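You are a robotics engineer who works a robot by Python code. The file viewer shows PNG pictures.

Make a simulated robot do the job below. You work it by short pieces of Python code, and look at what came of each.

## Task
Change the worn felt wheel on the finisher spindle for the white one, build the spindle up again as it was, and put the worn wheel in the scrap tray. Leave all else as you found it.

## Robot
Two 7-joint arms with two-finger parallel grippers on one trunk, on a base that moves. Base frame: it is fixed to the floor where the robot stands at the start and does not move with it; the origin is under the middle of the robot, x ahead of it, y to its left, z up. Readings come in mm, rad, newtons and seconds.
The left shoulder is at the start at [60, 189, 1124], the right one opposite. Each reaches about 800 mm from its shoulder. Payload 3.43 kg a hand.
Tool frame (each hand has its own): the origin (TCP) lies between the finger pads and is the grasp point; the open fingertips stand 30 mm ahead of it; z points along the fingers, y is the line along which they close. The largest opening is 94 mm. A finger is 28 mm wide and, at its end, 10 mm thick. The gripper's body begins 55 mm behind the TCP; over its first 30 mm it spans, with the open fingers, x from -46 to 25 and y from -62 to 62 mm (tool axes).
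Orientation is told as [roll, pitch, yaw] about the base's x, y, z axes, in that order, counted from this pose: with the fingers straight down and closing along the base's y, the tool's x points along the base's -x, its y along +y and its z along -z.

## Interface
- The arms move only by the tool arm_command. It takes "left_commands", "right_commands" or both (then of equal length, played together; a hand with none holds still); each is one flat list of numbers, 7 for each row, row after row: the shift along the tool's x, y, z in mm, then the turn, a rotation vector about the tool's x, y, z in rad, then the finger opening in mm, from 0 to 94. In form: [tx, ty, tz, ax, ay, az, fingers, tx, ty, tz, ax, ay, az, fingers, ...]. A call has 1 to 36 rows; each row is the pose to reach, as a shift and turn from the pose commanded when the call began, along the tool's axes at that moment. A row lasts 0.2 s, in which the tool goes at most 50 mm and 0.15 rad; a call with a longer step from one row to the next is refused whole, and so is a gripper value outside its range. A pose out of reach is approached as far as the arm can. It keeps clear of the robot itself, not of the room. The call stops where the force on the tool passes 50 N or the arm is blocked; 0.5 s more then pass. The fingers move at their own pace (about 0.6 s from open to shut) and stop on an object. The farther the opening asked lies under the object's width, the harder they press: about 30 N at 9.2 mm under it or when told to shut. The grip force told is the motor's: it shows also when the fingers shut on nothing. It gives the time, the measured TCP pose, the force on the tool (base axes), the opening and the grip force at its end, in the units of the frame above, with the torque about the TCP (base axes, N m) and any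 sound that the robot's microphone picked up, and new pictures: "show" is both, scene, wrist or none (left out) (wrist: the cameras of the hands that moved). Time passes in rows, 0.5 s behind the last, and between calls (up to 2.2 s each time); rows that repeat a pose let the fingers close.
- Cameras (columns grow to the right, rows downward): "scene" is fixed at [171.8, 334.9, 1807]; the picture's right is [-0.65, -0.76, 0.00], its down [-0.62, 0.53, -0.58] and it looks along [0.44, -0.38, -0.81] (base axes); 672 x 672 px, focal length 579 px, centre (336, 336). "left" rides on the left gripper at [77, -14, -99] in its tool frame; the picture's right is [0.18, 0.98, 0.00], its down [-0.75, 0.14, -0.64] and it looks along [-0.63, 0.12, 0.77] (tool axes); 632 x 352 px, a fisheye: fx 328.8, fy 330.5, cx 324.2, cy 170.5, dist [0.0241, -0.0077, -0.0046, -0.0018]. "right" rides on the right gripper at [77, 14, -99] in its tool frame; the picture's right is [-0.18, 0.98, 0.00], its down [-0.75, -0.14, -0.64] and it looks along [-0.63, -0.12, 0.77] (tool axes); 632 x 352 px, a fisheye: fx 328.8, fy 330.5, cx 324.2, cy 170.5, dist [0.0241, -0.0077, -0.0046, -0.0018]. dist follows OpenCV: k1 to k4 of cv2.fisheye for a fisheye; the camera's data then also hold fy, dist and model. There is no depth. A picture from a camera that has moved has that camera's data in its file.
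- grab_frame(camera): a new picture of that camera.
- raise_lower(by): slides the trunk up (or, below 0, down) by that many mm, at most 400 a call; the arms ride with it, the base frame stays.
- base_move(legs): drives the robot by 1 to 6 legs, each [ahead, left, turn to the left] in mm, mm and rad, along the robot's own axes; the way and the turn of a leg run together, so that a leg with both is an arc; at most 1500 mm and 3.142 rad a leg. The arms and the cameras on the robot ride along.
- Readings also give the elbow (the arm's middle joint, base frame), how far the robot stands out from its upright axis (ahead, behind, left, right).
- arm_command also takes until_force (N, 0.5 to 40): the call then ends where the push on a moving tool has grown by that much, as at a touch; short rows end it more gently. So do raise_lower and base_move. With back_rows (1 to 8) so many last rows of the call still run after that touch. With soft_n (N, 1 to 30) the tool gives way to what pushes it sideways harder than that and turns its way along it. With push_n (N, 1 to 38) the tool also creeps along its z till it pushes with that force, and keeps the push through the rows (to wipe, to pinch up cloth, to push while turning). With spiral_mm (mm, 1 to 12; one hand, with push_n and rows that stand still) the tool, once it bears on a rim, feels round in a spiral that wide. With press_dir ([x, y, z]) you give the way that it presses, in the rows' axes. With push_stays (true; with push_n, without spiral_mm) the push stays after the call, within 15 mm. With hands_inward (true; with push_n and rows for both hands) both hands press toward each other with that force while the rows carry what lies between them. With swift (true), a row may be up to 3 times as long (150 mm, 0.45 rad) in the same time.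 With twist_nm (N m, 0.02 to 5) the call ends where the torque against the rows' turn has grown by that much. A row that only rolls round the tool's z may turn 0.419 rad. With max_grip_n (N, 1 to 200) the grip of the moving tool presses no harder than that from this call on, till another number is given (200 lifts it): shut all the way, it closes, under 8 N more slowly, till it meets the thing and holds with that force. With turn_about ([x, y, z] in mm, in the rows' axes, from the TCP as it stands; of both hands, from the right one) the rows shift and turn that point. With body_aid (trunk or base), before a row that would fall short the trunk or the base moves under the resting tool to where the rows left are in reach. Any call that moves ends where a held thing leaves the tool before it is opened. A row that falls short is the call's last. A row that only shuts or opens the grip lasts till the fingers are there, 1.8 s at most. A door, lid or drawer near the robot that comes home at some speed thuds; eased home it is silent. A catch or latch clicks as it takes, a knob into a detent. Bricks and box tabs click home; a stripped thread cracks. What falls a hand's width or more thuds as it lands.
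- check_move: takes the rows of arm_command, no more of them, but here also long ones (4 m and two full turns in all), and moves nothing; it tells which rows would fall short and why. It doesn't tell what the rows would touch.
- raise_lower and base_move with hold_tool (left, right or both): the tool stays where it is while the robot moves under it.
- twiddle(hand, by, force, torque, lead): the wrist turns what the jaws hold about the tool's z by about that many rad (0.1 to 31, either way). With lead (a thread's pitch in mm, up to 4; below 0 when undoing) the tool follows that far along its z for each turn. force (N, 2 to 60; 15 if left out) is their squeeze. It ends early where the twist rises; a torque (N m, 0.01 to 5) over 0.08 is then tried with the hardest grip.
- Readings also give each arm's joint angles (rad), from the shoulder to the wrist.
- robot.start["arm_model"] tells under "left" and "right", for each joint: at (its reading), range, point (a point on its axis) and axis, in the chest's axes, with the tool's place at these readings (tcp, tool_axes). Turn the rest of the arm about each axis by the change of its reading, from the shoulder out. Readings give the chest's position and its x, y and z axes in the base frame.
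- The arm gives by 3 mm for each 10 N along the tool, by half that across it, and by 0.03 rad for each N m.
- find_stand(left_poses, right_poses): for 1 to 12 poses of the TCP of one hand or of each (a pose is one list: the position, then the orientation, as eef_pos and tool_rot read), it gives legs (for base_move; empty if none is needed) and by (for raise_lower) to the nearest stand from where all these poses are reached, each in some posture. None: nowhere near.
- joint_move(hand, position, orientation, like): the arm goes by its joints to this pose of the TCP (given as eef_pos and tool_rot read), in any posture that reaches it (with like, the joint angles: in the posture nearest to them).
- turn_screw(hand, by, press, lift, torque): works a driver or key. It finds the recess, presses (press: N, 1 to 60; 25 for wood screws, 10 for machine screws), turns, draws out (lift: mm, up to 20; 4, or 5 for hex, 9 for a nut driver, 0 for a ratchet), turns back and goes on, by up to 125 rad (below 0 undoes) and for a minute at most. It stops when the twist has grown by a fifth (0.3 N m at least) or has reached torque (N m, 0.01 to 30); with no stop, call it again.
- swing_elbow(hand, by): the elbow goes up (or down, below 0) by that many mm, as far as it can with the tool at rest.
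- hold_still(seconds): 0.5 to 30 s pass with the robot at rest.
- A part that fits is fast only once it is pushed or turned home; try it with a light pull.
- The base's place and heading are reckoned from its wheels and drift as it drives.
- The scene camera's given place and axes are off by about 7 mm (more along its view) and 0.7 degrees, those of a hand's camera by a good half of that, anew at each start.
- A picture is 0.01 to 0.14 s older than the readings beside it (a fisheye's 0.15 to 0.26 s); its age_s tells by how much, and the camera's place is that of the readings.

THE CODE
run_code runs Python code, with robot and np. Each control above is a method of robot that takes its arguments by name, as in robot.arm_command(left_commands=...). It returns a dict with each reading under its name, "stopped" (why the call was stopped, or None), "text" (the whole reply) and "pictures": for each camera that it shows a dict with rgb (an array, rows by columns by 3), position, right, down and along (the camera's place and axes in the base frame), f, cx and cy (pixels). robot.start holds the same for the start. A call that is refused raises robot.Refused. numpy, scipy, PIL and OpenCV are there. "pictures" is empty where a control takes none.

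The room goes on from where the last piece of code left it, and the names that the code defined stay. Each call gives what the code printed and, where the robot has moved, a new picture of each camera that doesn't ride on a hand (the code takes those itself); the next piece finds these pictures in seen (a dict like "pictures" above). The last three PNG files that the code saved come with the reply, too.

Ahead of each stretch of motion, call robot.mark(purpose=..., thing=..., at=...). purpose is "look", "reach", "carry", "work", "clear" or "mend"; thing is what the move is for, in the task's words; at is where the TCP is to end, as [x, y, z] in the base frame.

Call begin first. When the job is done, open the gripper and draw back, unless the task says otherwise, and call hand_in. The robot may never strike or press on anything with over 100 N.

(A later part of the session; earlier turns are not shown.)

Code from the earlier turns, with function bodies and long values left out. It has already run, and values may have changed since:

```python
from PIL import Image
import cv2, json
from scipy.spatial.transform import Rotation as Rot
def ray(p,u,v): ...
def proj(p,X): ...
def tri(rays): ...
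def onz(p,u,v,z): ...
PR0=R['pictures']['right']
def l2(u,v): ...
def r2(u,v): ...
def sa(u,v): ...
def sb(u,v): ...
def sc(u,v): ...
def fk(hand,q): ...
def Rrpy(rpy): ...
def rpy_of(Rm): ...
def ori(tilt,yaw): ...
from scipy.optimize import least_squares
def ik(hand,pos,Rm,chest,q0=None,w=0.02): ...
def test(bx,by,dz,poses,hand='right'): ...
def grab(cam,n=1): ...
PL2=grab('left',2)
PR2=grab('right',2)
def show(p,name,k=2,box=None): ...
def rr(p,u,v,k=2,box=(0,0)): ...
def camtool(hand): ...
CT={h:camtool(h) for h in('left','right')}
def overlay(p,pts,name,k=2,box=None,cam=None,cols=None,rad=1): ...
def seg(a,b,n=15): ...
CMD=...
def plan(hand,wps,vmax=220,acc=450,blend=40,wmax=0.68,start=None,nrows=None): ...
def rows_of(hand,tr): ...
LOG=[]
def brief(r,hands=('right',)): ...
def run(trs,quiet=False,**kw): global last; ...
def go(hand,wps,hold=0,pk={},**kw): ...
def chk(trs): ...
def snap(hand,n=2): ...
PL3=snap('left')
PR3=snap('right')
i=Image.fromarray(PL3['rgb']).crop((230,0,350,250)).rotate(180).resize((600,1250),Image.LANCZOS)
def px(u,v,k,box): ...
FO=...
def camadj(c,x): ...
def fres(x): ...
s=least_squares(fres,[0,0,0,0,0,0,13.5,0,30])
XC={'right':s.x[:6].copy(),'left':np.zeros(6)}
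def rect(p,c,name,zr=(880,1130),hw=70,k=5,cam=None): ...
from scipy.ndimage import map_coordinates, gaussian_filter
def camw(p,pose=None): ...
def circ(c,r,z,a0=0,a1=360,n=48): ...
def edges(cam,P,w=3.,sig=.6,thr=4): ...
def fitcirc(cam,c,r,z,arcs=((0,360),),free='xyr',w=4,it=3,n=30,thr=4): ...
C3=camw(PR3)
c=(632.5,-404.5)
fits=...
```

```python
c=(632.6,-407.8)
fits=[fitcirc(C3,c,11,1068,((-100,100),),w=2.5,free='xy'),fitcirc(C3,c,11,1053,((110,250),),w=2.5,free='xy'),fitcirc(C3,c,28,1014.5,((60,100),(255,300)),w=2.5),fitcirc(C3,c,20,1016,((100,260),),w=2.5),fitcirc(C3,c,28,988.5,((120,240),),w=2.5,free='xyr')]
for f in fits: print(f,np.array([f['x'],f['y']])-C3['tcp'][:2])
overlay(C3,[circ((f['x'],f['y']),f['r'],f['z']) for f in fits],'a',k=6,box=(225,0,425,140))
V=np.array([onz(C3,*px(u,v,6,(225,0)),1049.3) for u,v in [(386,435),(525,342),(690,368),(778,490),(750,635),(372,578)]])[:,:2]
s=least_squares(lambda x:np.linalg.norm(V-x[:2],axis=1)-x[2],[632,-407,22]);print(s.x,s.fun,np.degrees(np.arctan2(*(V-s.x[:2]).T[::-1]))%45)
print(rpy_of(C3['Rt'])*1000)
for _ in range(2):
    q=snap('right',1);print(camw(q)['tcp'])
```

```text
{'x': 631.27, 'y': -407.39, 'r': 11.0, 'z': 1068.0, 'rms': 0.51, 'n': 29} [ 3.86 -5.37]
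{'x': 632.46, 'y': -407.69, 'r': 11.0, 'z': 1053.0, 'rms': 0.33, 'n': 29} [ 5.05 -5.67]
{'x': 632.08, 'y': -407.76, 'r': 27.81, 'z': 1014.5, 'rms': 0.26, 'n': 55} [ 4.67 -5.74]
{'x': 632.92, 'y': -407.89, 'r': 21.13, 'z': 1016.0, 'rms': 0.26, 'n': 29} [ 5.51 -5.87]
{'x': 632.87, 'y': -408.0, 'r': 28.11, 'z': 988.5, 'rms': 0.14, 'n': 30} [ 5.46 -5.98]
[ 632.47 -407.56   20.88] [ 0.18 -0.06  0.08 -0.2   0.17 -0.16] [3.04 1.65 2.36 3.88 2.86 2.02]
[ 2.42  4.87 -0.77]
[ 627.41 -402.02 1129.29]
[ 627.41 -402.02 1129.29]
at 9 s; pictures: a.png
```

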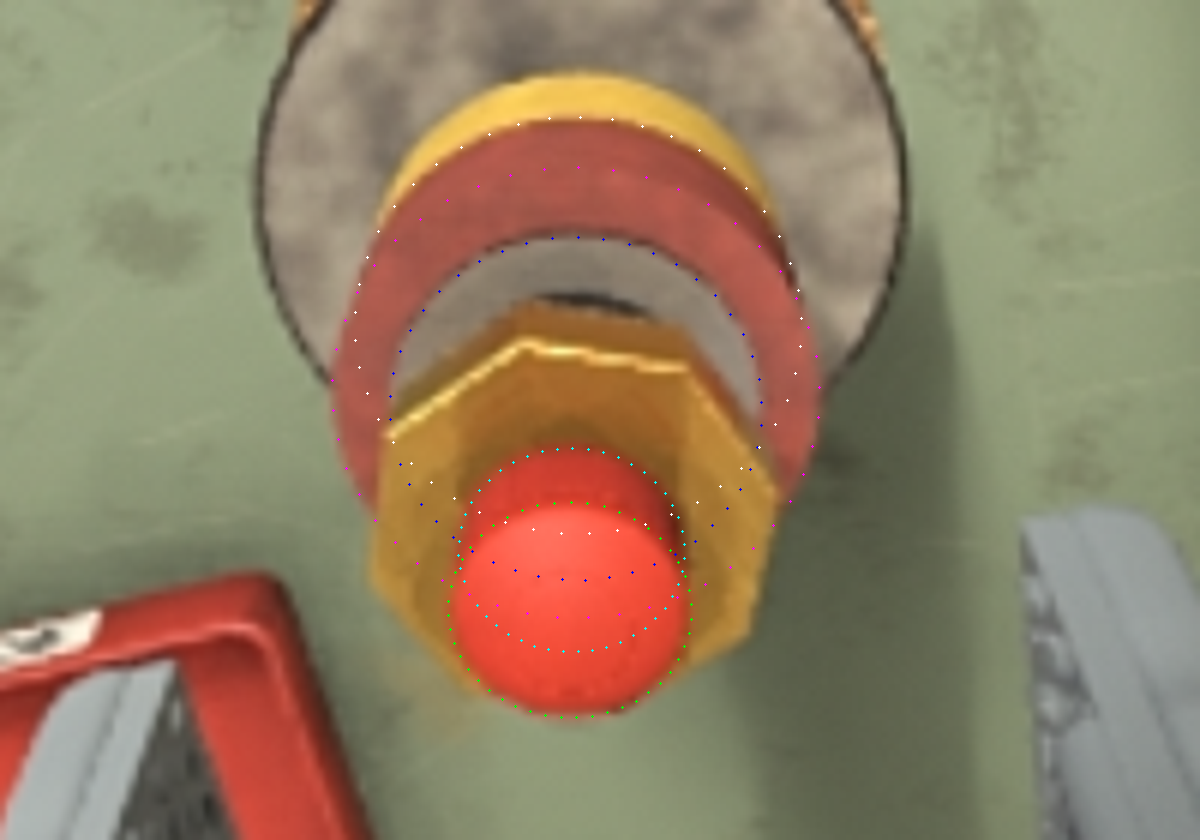

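```python
AX=np.array([635.5,-410.7])
robot.mark(purpose='reach',thing='red end cap',at=[633,-408,1086])
tr=plan('right',[dict(p=[*AX,1110],g=44,b=15),dict(p=[*AX,1086.5],g=34,v=80)])
tr+=[(tr[-1][0],tr[-1][1],12.)]
r=run({'right':tr})
PL4=snap('left');PR4=snap('right')
_=rect(PL4,np.array([631.5,-407.5]),'a',zr=(990,1130),k=6)
show(PR4,'b',k=5,box=(210,30,430,230))
print(last['right_joint angles'],last['chest position'])
```

```text
right t 10.4 pos [634.6, -409.3, 1087.7] err [-0.9  1.4  1.2] rerr(mrad) [ 3.01  7.   -2.01] F [1.3, 0.5, 2.3] T [0.02, 0.0, -0.04] w 21.2 gf 27.7 stopped None
  > right joints allow a turn about the tool's z of: [3.142, -2.793]
[0.195, 0.651, 0.182, 1.529, 0.0, 0.785, -0.192] [130.6, -132.3, 1254.5]
at 10 s; pictures: scene, a.png, b.png
```

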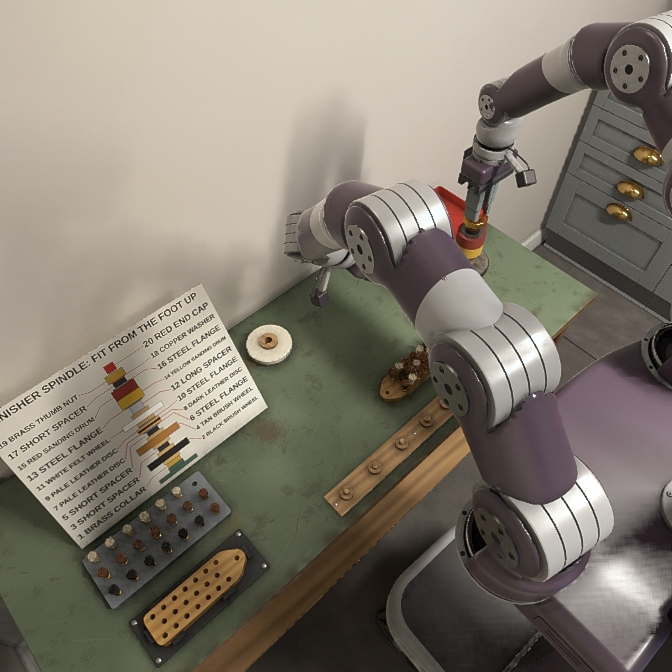

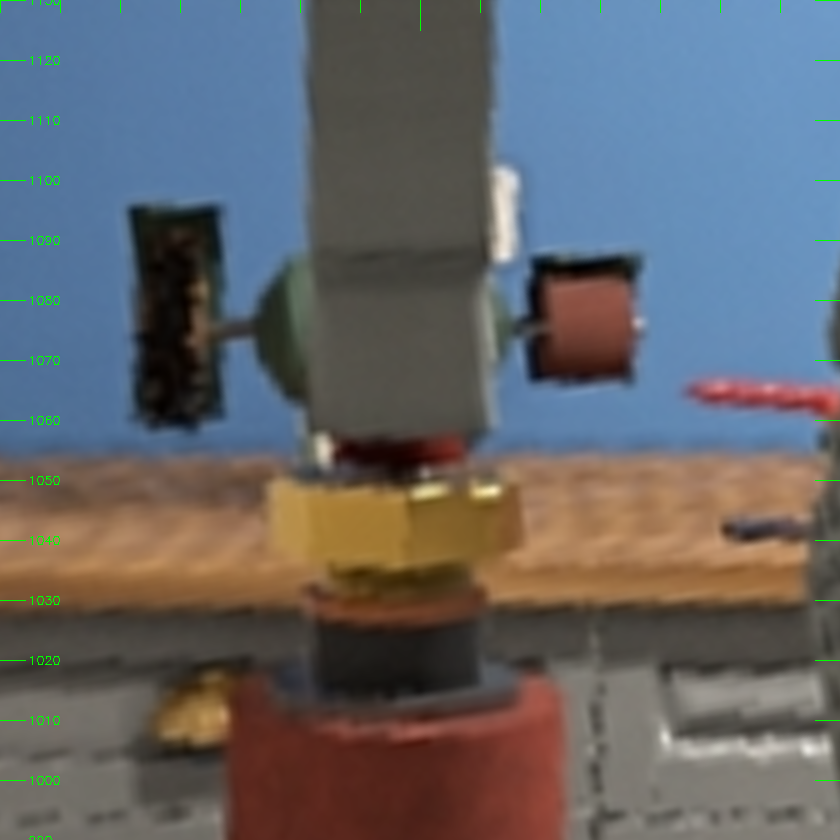

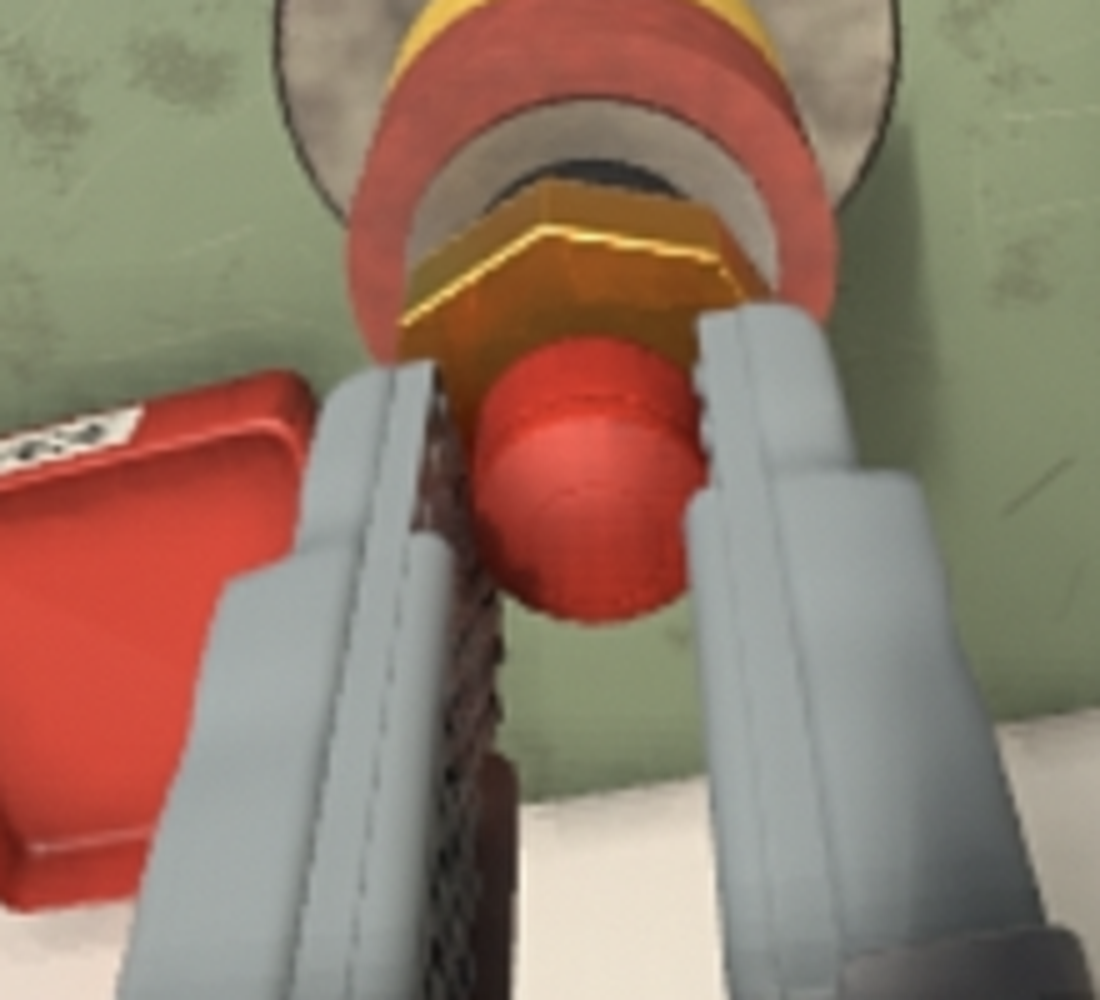

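```python
robot.mark(purpose='work',thing='red end cap',at=[634,-409,1122])
r=go('right',[dict(p=[*AX,1094],v=25,b=0),dict(p=[*AX,1122],v=90)])
PL5=snap('left');PR5=snap('right')
_=rect(PL5,np.array([631.5,-407.5]),'a',zr=(990,1130),k=6)
show(PR5,'b',k=6,box=(230,0,410,200))
```

```text
right t 11.6 pos [634.8, -409.2, 1121.7] err [-0.7  1.5 -0.3] rerr(mrad) [ 3.01  7.   -2.01] F [-0.2, -0.9, -0.1] T [0.03, -0.01, -0.01] w 21.2 gf 27.8 stopped None
  > right joints allow a turn about the tool's z of: [3.142, -2.793]
  > heard: pop
at 12 s; pictures: scene, a.png, b.png
```

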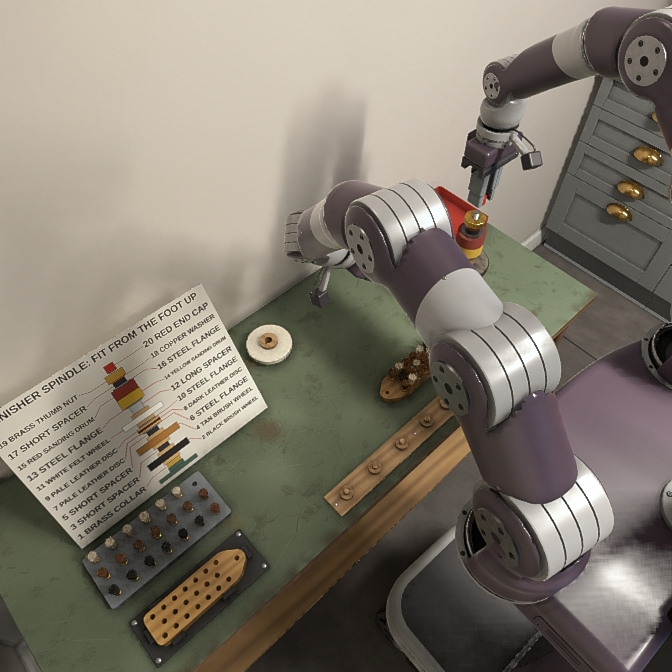

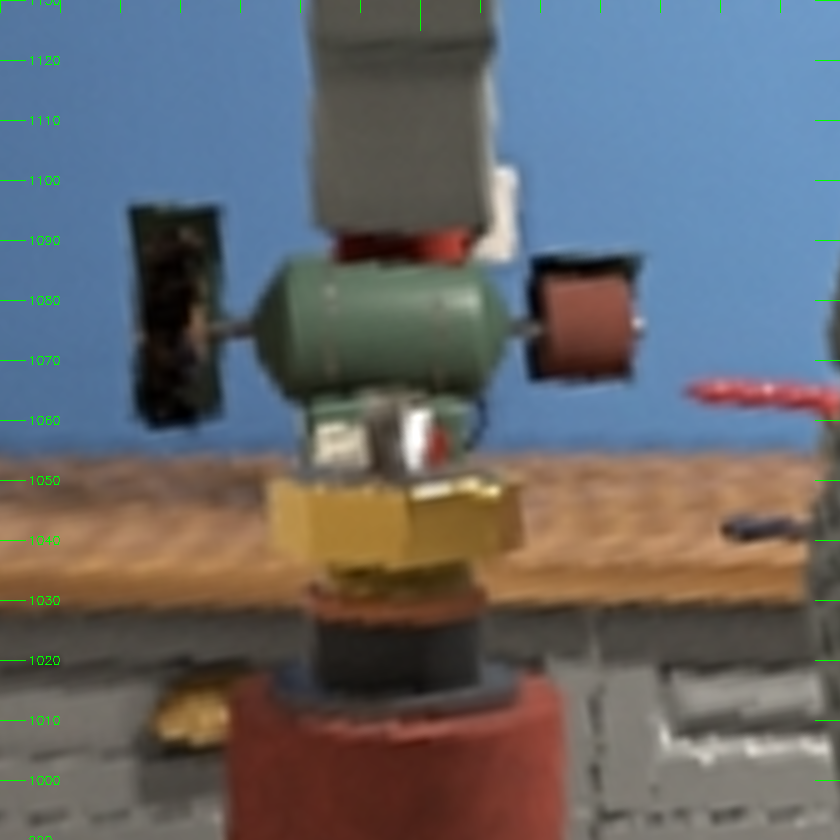

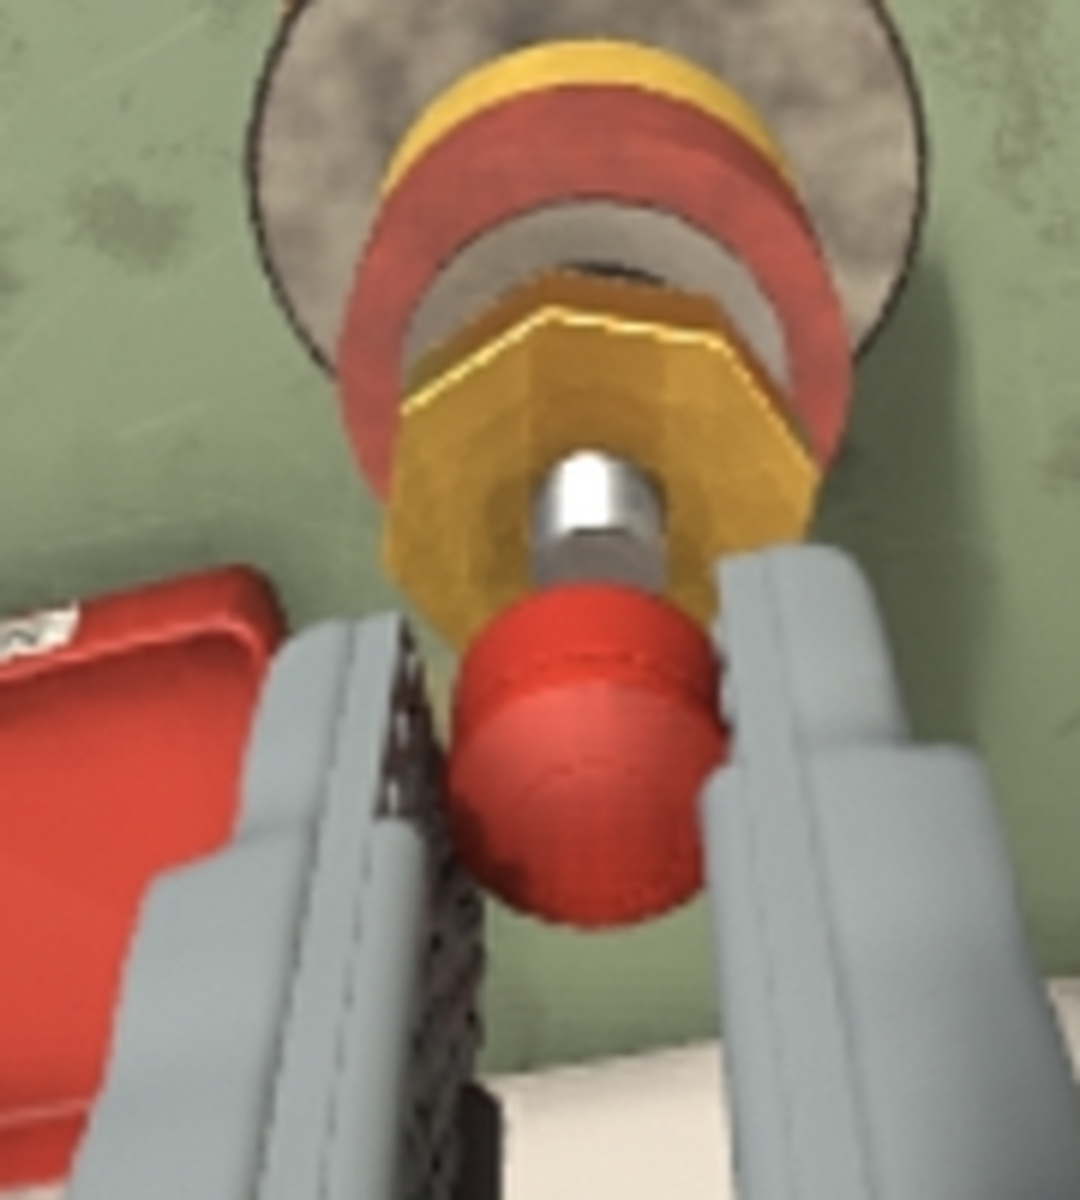

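```python
CAPXY=np.array([505.,-490.])
robot.mark(purpose='carry',thing='red end cap',at=[505,-490,794])
tr=plan('right',[dict(p=[505,-490,1115],b=110),dict(p=[505,-490,812])])
chk({'right':tr})
r=run({'right':tr})
PR6=snap('right');show(PR6,'right')
C6=camw(PR6)
```

```text
every row is in reach
right t 14.4 pos [500.9, -490.5, 810.8] err [-4.1 -0.5 -1.2] rerr(mrad) [ 3.01  7.   -2.01] F [0.2, 0.0, -0.4] T [-0.02, 0.0, -0.02] w 21.2 gf 28.2 stopped None
  > right joints allow a turn about the tool's z of: [6.283, -5.236]
at 14 s; pictures: scene, right.png
```

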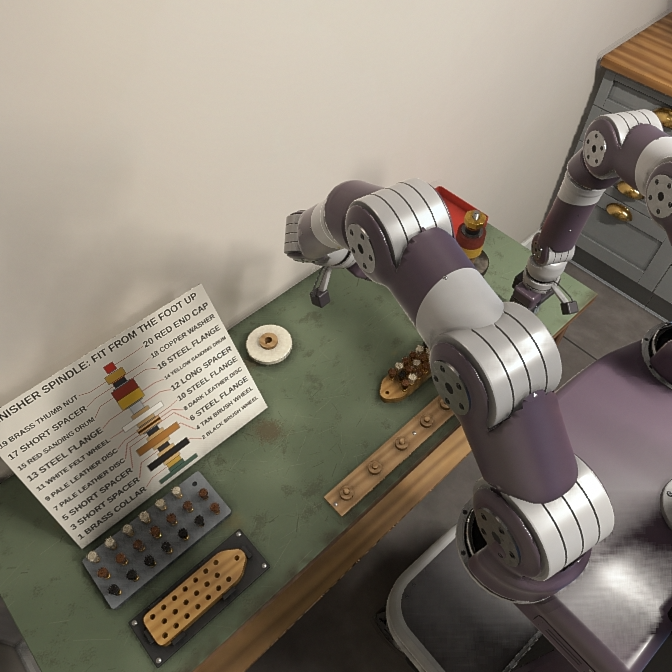

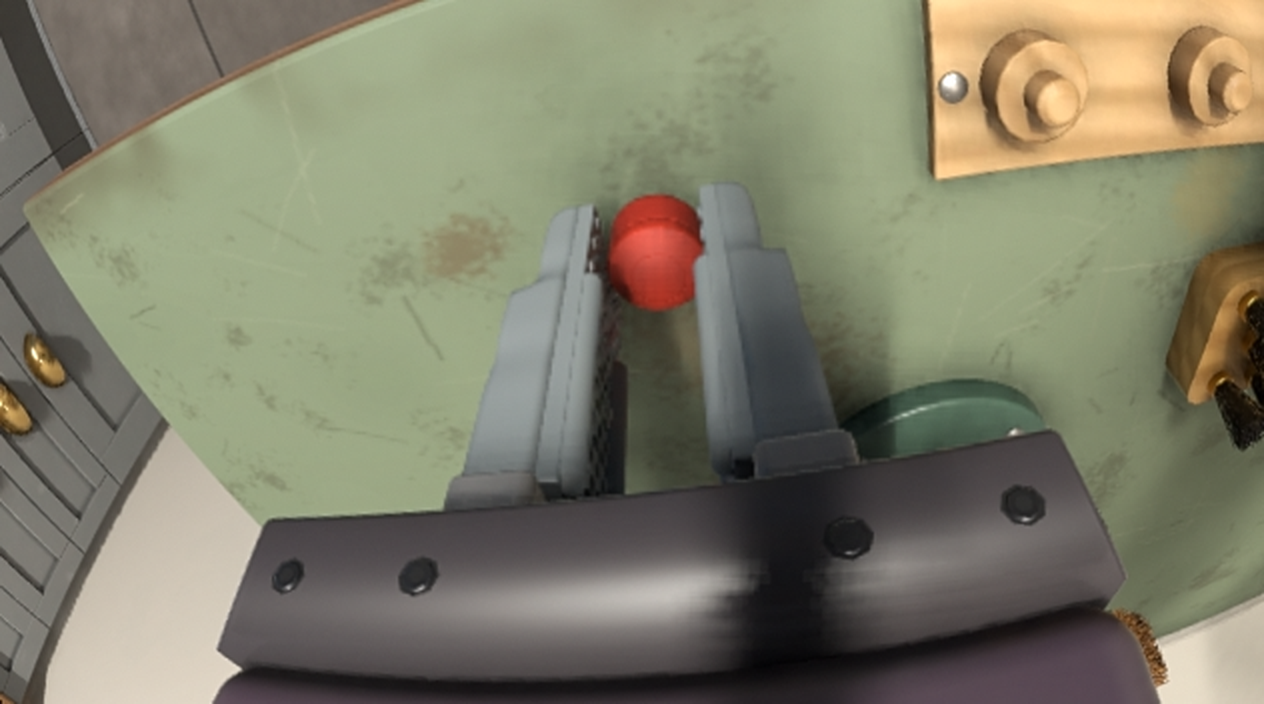

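```python
for q in (PR3,PR4,PR5,PR6):
    C=camw(q);print(C['tcp'],C['tcp']-q['cmd'][0],rpy_of(C['Rt'])*1000)
C2=camw(PR2);C0=camw(PR0)
print('screw',tri([rr(C6,953,87),rr(C2,777,21)]),tri([rr(C6,953,87),rr(C0,641,269)]))
print('rail corner',tri([rr(C6,937,179),rr(C2,778,51)]))
print('bench corner',tri([rr(C6,24,209),rr(C2,418,51)]))
print('stain',tri([rr(C6,462,245),rr(C2,621,75)]))
show(PR6,'a',k=7,box=(455,0,632,100))
print(last['text'])
```

```text
[ 627.41 -402.02 1129.29] [-2.59  2.98 -0.71] [ 2.42  4.87 -0.77]
[ 632.81 -409.15 1087.2 ] [-2.69  1.55  0.7 ] [ 1.7   8.78 -1.57]
[ 633.24 -408.04 1123.29] [-2.26  2.66  1.29] [-0.45  5.46 -1.21]
[ 500.23 -487.92  812.53] [-4.77  2.08  0.53] [ 2.2   5.69 -0.45]
screw (array([ 474.4 , -414.41,  770.9 ]), [0.2, 0.2]) (array([ 475.46, -413.58,  769.16]), [0.2, 0.2])
rail corner (array([ 500.74, -415.61,  765.73]), [0.2, 0.2])
bench corner (array([ 443.92, -706.73,  758.3 ]), [2.0, 2.0])
stain (array([ 504.06, -544.8 ,  755.07]), [0.8, 0.8])
clock: 14.4
left_eef_pos: [658.5, -171.9, 1079.2]
left_tool_rot: [-0.005, -0.784, -1.567]
left_contact_force: [0.5, 0.5, -0.4]
left_wrist_torque: [-0.02, 0.01, -0.03]
left_gripper_width: 94.3
left_gripper_force: 0.0
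left_joint angles: [-0.173, 0.759, 0.382, 1.271, 1.072, 0.916, -2.168]
left_elbow: [455.5, 9.9, 1404.7]
right_eef_pos: [500.9, -490.5, 810.8]
right_tool_rot: [0.003, 0.007, -0.002]
right_contact_force: [0.2, 0.0, -0.4]
right_wrist_torque: [-0.02, 0.0, -0.02]
right_gripper_width: 21.2
right_gripper_force: 28.2
right_joint angles: [0.494, 1.094, 0.522, 1.449, -0.023, 0.08, -0.468]
right_elbow: [454.9, -459.6, 1284.4]
right joints allow a turn about the tool's z of: [6.283, -5.236]
trunk travel left (down, up): [-826.0, 164.0]
robot x, y, heading: [130.5, -132.1, 0.001]
stands out: [592.0, 230.0, 264.0, 409.0]
chest position: [130.6, -133.1, 1254.4]
chest axes: [[1.0, 0.0003, -0.0022], [-0.0003, 1.0, 0.0009], [0.0022, -0.0009, 1.0]]
at 14 s; pictures: a.png
```

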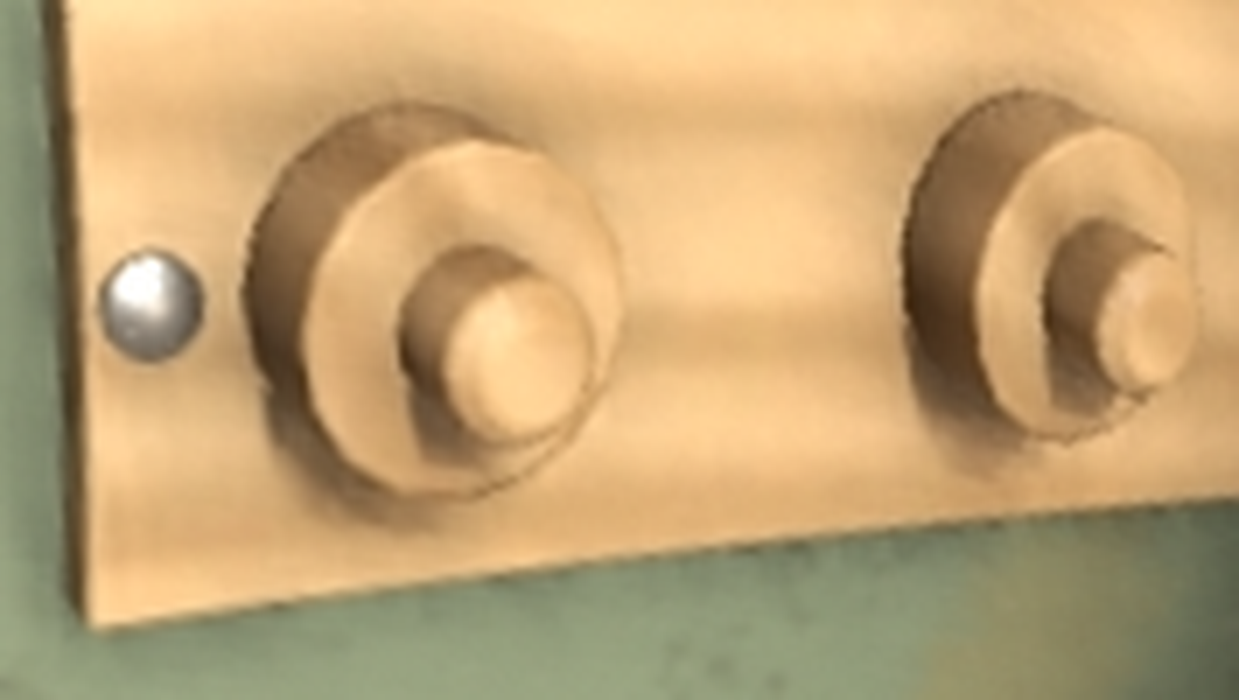

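```python
CMD['right'][0]=np.array([500.6,-489.5,811.6]);CMD['right'][1]=Rrpy([.0025,.0065,-.0015])
AX=np.array([633.7,-408.8]);ZCAP=1086.9
V0=Rrpy([0,0,0])
CAPXY=np.array([500.6,-489.5])
tr=plan('right',[dict(p=[*CAPXY,798],R=V0,v=25,b=0),dict(p=[*CAPXY,786],v=10)])
r=run({'right':tr},until_force=2.5)
PR7=snap('right');C7=camw(PR7);print(C7['tcp'],rpy_of(C7['Rt'])*1000)
show(PR7,'right')
```

```text
right t 16.3 pos [501.1, -489.3, 795.3] err [0. 0. 0.] rerr(mrad) [0. 0. 0.] F [-0.2, -0.4, 1.1] T [0.03, -0.01, 0.0] w 21.2 gf 27.8 stopped stopped in row 7 (right hand): the force on the tool changed by as much as was asked; the commanded pose now lies on the row's line, as far along as the tool got
  > right joints allow a turn about the tool's z of: [6.283, -5.236]
  > stopped in row 7 (right hand): the force on the tool changed by as much as was asked; the commanded pose now lies on the row's line, as far along as the tool got
[ 501.72 -488.05  795.06] [-0.37 -8.5  -1.48]
at 16 s; pictures: scene, right.png
```

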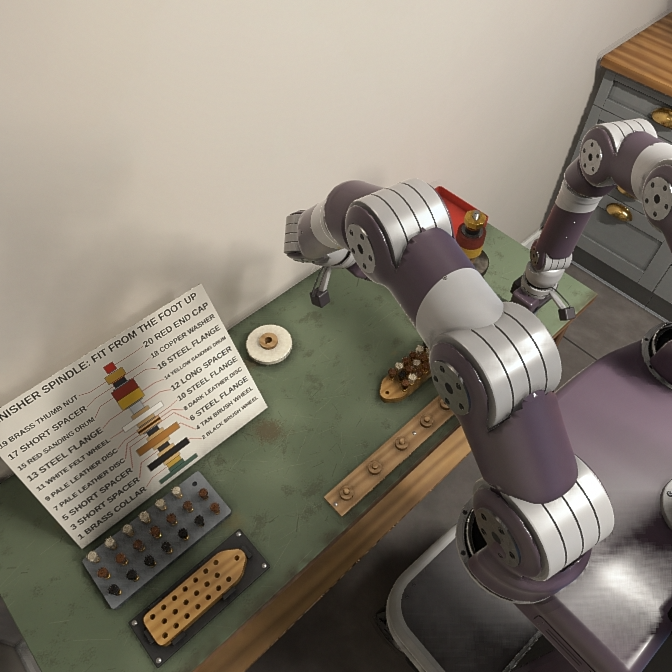

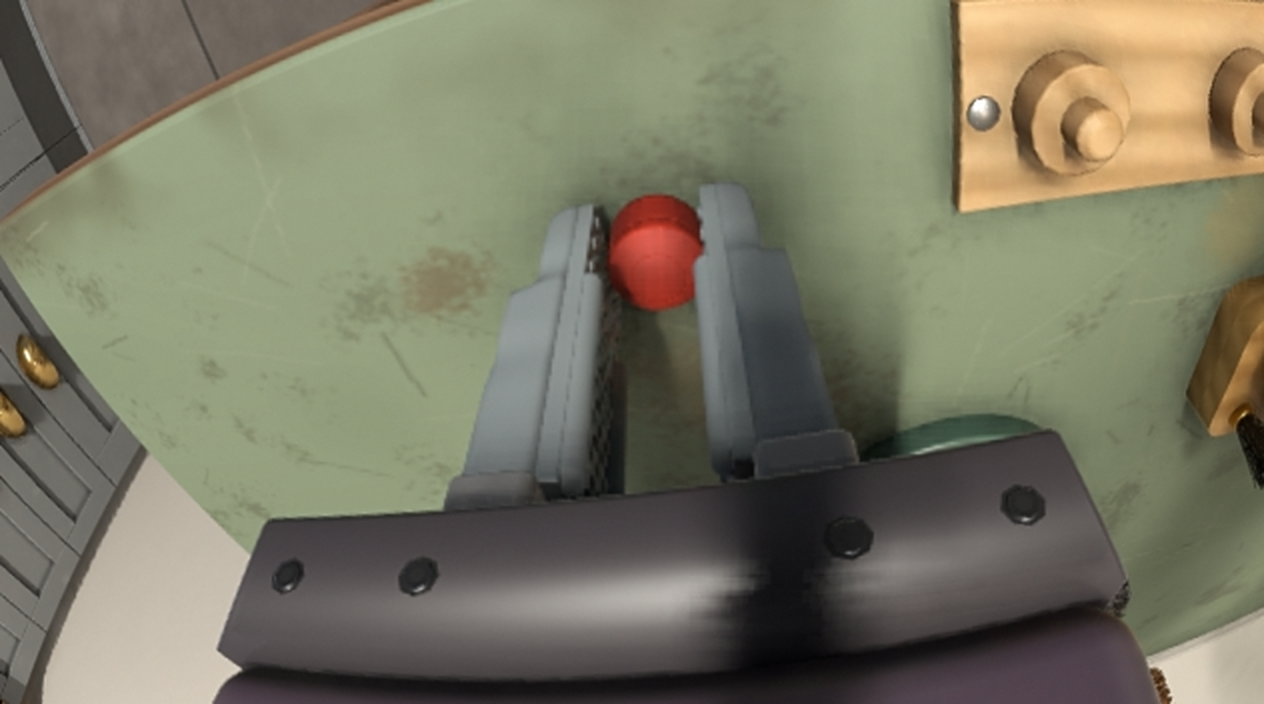

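```python
print(last['right_tool_rot'],last['right_joint angles'],last['chest axes'])
def fkw(r,h='right'):
    p,Rm,_=fk(h,r[h+'_joint angles']);A=np.array(r['chest axes']).T
    return np.array(r['chest position'])+A@p,rpy_of(A@Rm)*1000
print(fkw(last))
import re,ast
def parse(t):
    d={}
    for l in t.split('\n'):
        if ': ' in l:
            k,v=l.split(': ',1)
            try: d[k]=ast.literal_eval(v)
            except Exception: pass
    return d
for t in LOG:
    d=parse(t);print(d['right_eef_pos'],d['right_tool_rot'],*fkw(d),d['right_joint angles'])
# peg geometry from picture 6 and 7
for C in (C6,C7):
    a=fitcirc(C,(474.5,-392),13,776,((0,360),),w=5,n=50);print('shoulder',a)
    overlay(C,[circ((a['x'],a['y']),a['r'],a['z']),circ((a['x'],a['y']),a['r'],768),circ((a['x'],a['y']),5.5,776),circ((a['x'],a['y']),5.5,786)],'a' if C is C6 else 'b',k=7,box=(455,0,632,100))
```

```text
[-0.001, -0.007, -0.002] [0.496, 1.143, 0.527, 1.407, 0.056, 0.054, -0.548] [[1.0, 0.0003, -0.0021], [-0.0003, 1.0, 0.001], [0.0021, -0.001, 1.0]]
(array([ 500.16, -488.29,  797.31]), array([-2.41, -9.6 , -3.63]))
[628.3, -403.5, 1130.1] [0.001, 0.007, -0.002] [ 625.97 -400.65 1131.86] [ 1.75  4.3  -2.02] [0.183, 0.569, 0.145, 1.56, 0.002, 0.871, -0.182]
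[634.6, -409.3, 1087.7] [0.003, 0.007, -0.002] [ 631.8  -407.25 1088.86] [ 0.36  6.63 -2.64] [0.195, 0.651, 0.182, 1.529, 0.0, 0.785, -0.192]
[634.8, -409.2, 1121.7] [0.003, 0.007, -0.002] [ 632.2  -407.05 1124.09] [ 0.37  5.75 -1.73] [0.194, 0.6, 0.15, 1.525, 0.0, 0.871, -0.192]
[500.9, -490.5, 810.8] [0.003, 0.007, -0.002] [ 499.58 -488.31  813.36] [-0.15  5.18 -2.81] [0.494, 1.094, 0.522, 1.449, -0.023, 0.08, -0.468]
[501.1, -489.3, 795.3] [-0.001, -0.007, -0.002] [ 500.16 -488.29  797.31] [-2.41 -9.6  -3.63] [0.496, 1.143, 0.527, 1.407, 0.056, 0.054, -0.548]
shoulder {'x': 475.21, 'y': -392.85, 'r': 12.64, 'z': 776.0, 'rms': 0.58, 'n': 49}
shoulder {'x': 476.9, 'y': -393.34, 'r': 12.74, 'z': 776.0, 'rms': 0.49, 'n': 43}
at 16 s; pictures: a.png, b.png
```

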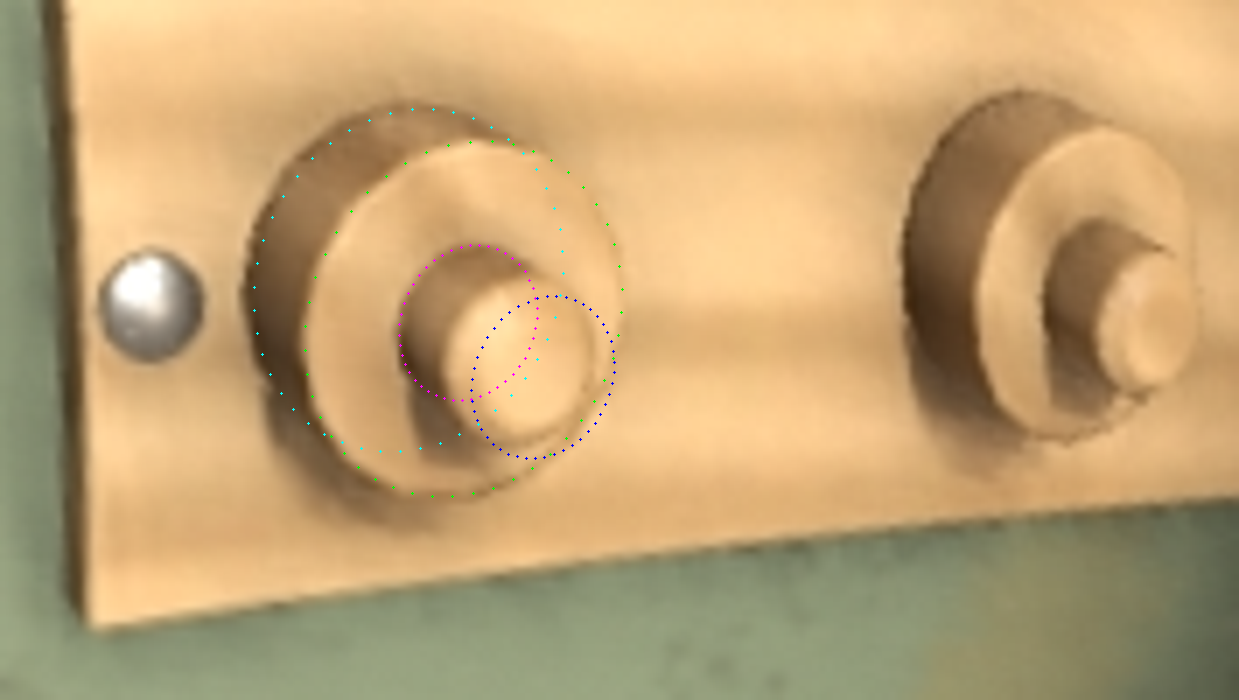

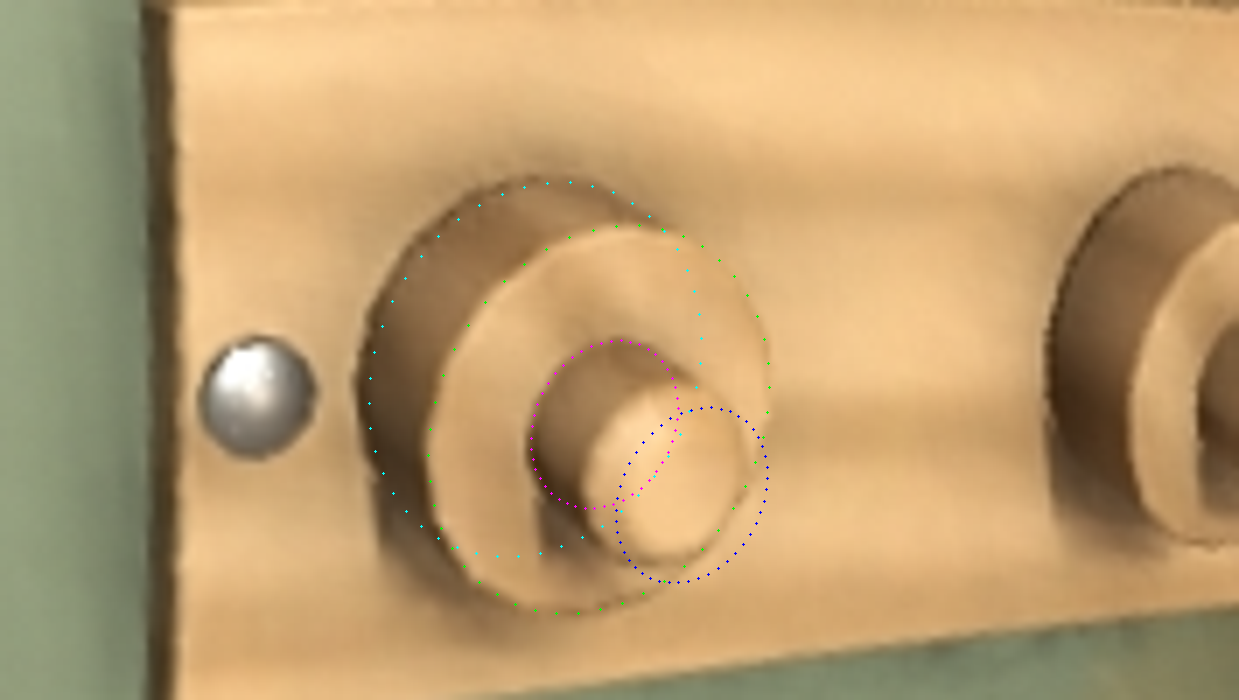

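```python
CAPPOSE=np.array([501.3,-488.8,795.2])
CMD['right'][0]=np.array([502.5,-489.3,795.2]);CMD['right'][1]=Rrpy([-.001,-.006,0])
robot.mark(purpose='clear',thing='red end cap',at=[502,-489,850])
p0=CMD['right'][0].copy()
tr=[(p0,CMD['right'][1],36.)]
tr+=plan('right',[dict(p=[502,-489,850],R=V0,g=38,b=0)],start=tr[-1],acc=600)
# keep going in one flow
tr=[(p0,CMD['right'][1],36.)]
tr+=plan('right',[dict(p=[502,-489,1140],R=ori(0,-10),g=46,b=120),dict(p=[*AX,1140],R=ori(0,-19.9),g=52,b=40),dict(p=[*AX,1100],g=52)],start=tr[-1])
robot.mark(purpose='reach',thing='brass thumb nut',at=[*AX,1100])
print(len(tr),[np.round(t[0]).tolist() for t in tr[-8:]])
r=run({'right':tr})
PL8=snap('left');PR8=snap('right');C8=camw(PR8);print(C8['tcp'],rpy_of(C8['Rt'])*1000)
def fitstack(C,c,items):
    out=[]
    for r_,z,arcs,free in items:
        f=fitcirc(C,c,r_,z,arcs,w=3.5,free=free);out.append(f);print(f,'rel',np.array([f['x'],f['y']])-C['tcp'][:2])
    return out
fits=fitstack(C8,AX,[(28,988.5,((110,210),),'xy'),(21,1016,((80,240),),'xy'),(6,1063.5,((0,360),),'xyr')])
overlay(C8,[circ((f['x'],f['y']),f['r'],f['z']) for f in fits],'a',k=6,box=(225,0,425,170))
SPL=np.array([635.3,-407.5])
_=rect(PL8,SPL,'b',zr=(990,1130),k=6)
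```

```text
15 [[503.0, -489.0, 1039.0], [508.0, -485.0, 1081.0], [524.0, -475.0, 1119.0], [556.0, -456.0, 1139.0], [592.0, -434.0, 1140.0], [624.0, -414.0, 1131.0], [633.0, -409.0, 1108.0], [634.0, -409.0, 1100.0]]
right t 20.1 pos [635.3, -410.7, 1099.5] err [ 1.6 -1.9 -0.5] rerr(mrad) [2.22 0.27 5.32] F [0.0, 0.2, 0.7] T [0.0, -0.01, 0.02] w 51.6 gf 0.0 stopped None
  > right joints allow a turn about the tool's z of: [2.793, -3.142]
[ 634.97 -408.64 1098.41] [   2.09    2.11 -343.35]
{'x': 633.44, 'y': -407.4, 'r': 28.0, 'z': 988.5, 'rms': 0.13, 'n': 30} rel [-1.53  1.24]
{'x': 633.38, 'y': -407.41, 'r': 21.0, 'z': 1016.0, 'rms': 0.16, 'n': 30} rel [-1.59  1.23]
{'x': 632.74, 'y': -408.66, 'r': 6.33, 'z': 1063.5, 'rms': 0.65, 'n': 17} rel [-2.23 -0.02]
at 20 s; pictures: scene, a.png, b.png
```

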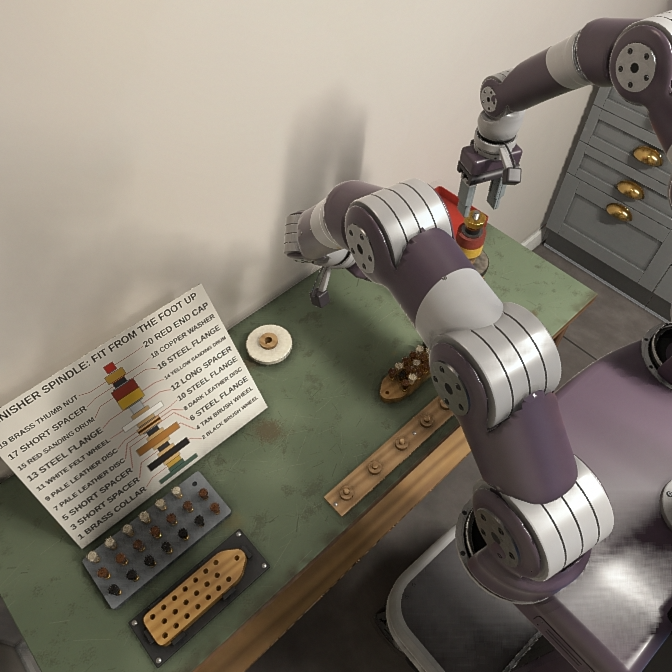

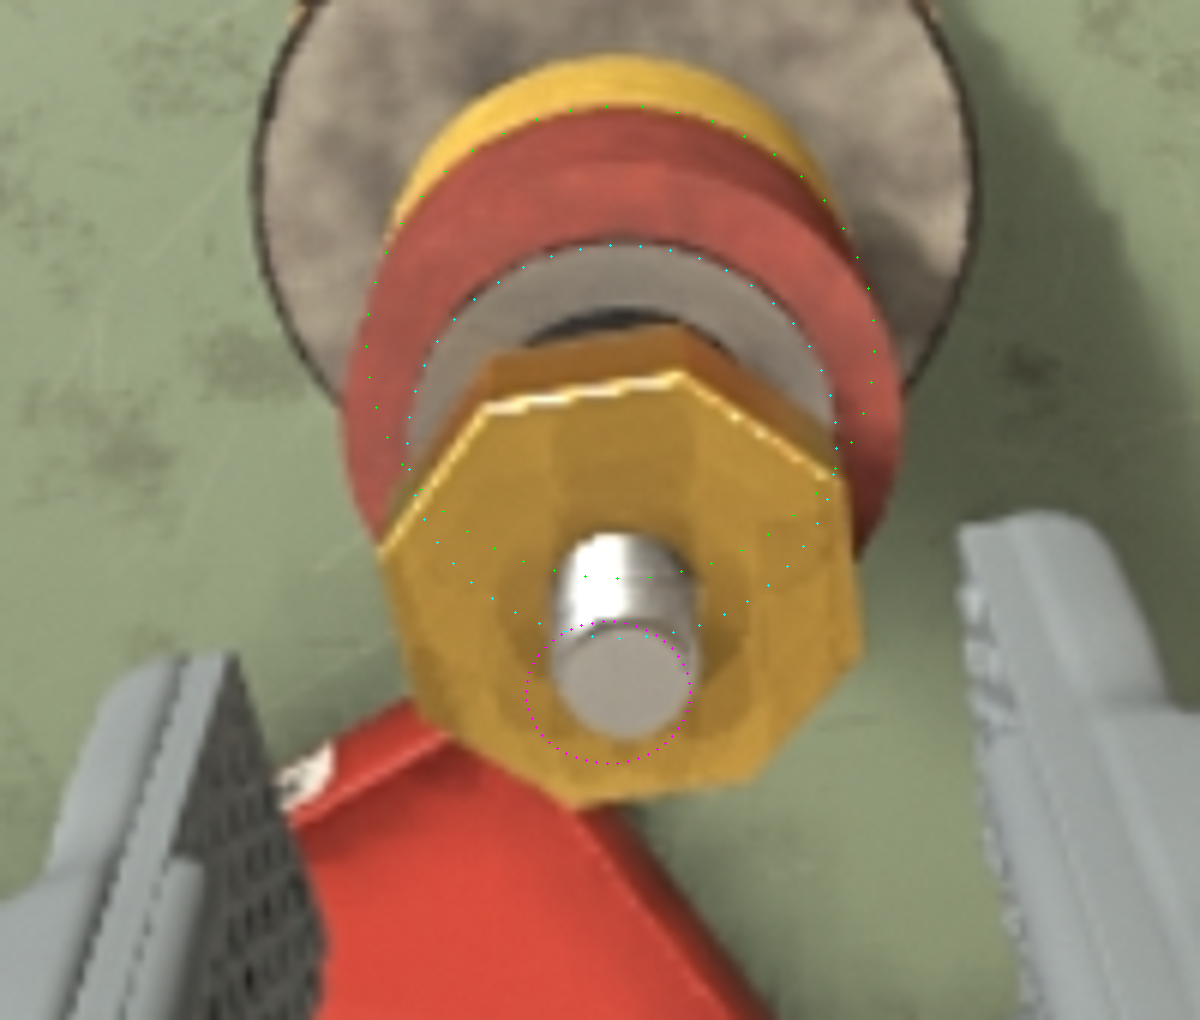

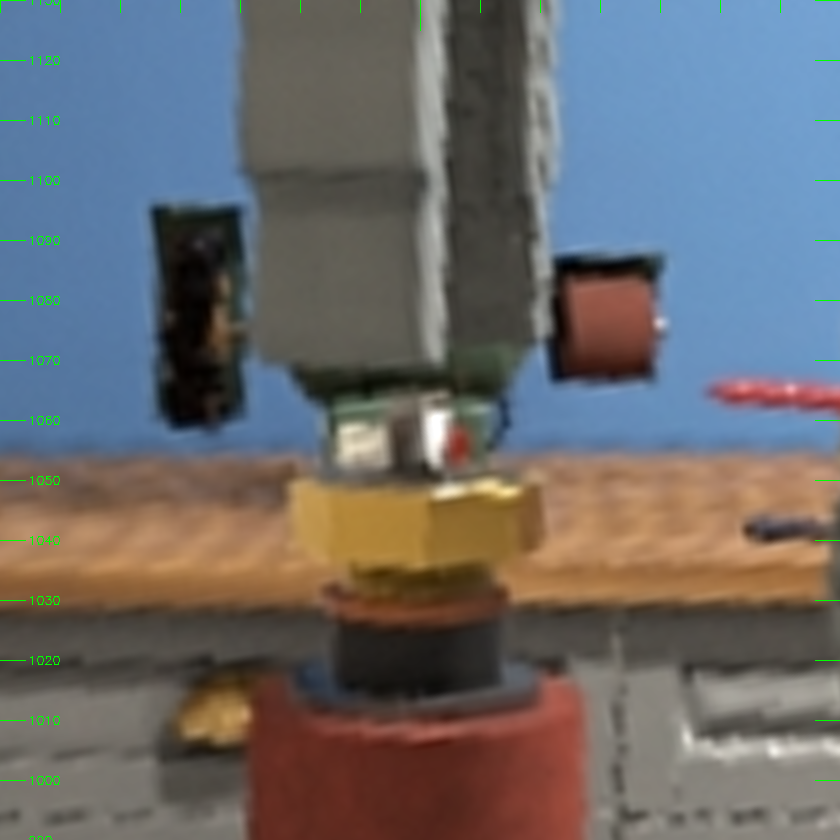

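```python
robot.mark(purpose='reach',thing='brass thumb nut',at=[633,-408,1067])
NUTXY=AX+np.array([-1.5,1.3])
r=go('right',[dict(p=[*NUTXY,1067.5],g=47,v=90)])
robot.mark(purpose='work',thing='brass thumb nut',at=[633,-408,1071])
r=robot.twiddle(hand='right',by=-12.57,force=20,torque=0.8,lead=-2);last=r;LOG.append(r['text'])
brief(r);print(r['right_tool_rot'])
PL9=snap('left');PR9=snap('right')
_=rect(PL9,SPL,'b',zr=(990,1130),k=6);show(PR9,'a',k=5,box=(210,30,430,230))
```

```text
right t 21.1 pos [631.4, -407.2, 1067.6] err [-0.8  0.3  0.1] rerr(mrad) [2.3  3.42 3.32] F [0.6, -0.1, -0.1] T [-0.02, -0.03, -0.02] w 47.9 gf 0.0 stopped None
  > right joints allow a turn about the tool's z of: [2.793, -3.142]
right t 79.7 pos [634.4, -408.8, 1069.2] err [ 2.2 -1.3  1.7] rerr(mrad) [-4.67 16.56  4.39] F [-0.5, -1.1, -0.1] T [0.0, 0.04, 0.0] w 58.5 gf 0.0 stopped None
  > fingers rolled: -12.566
  > strokes: 6
[-0.01, 0.014, -0.343]
at 80 s; pictures: scene, b.png, a.png
```

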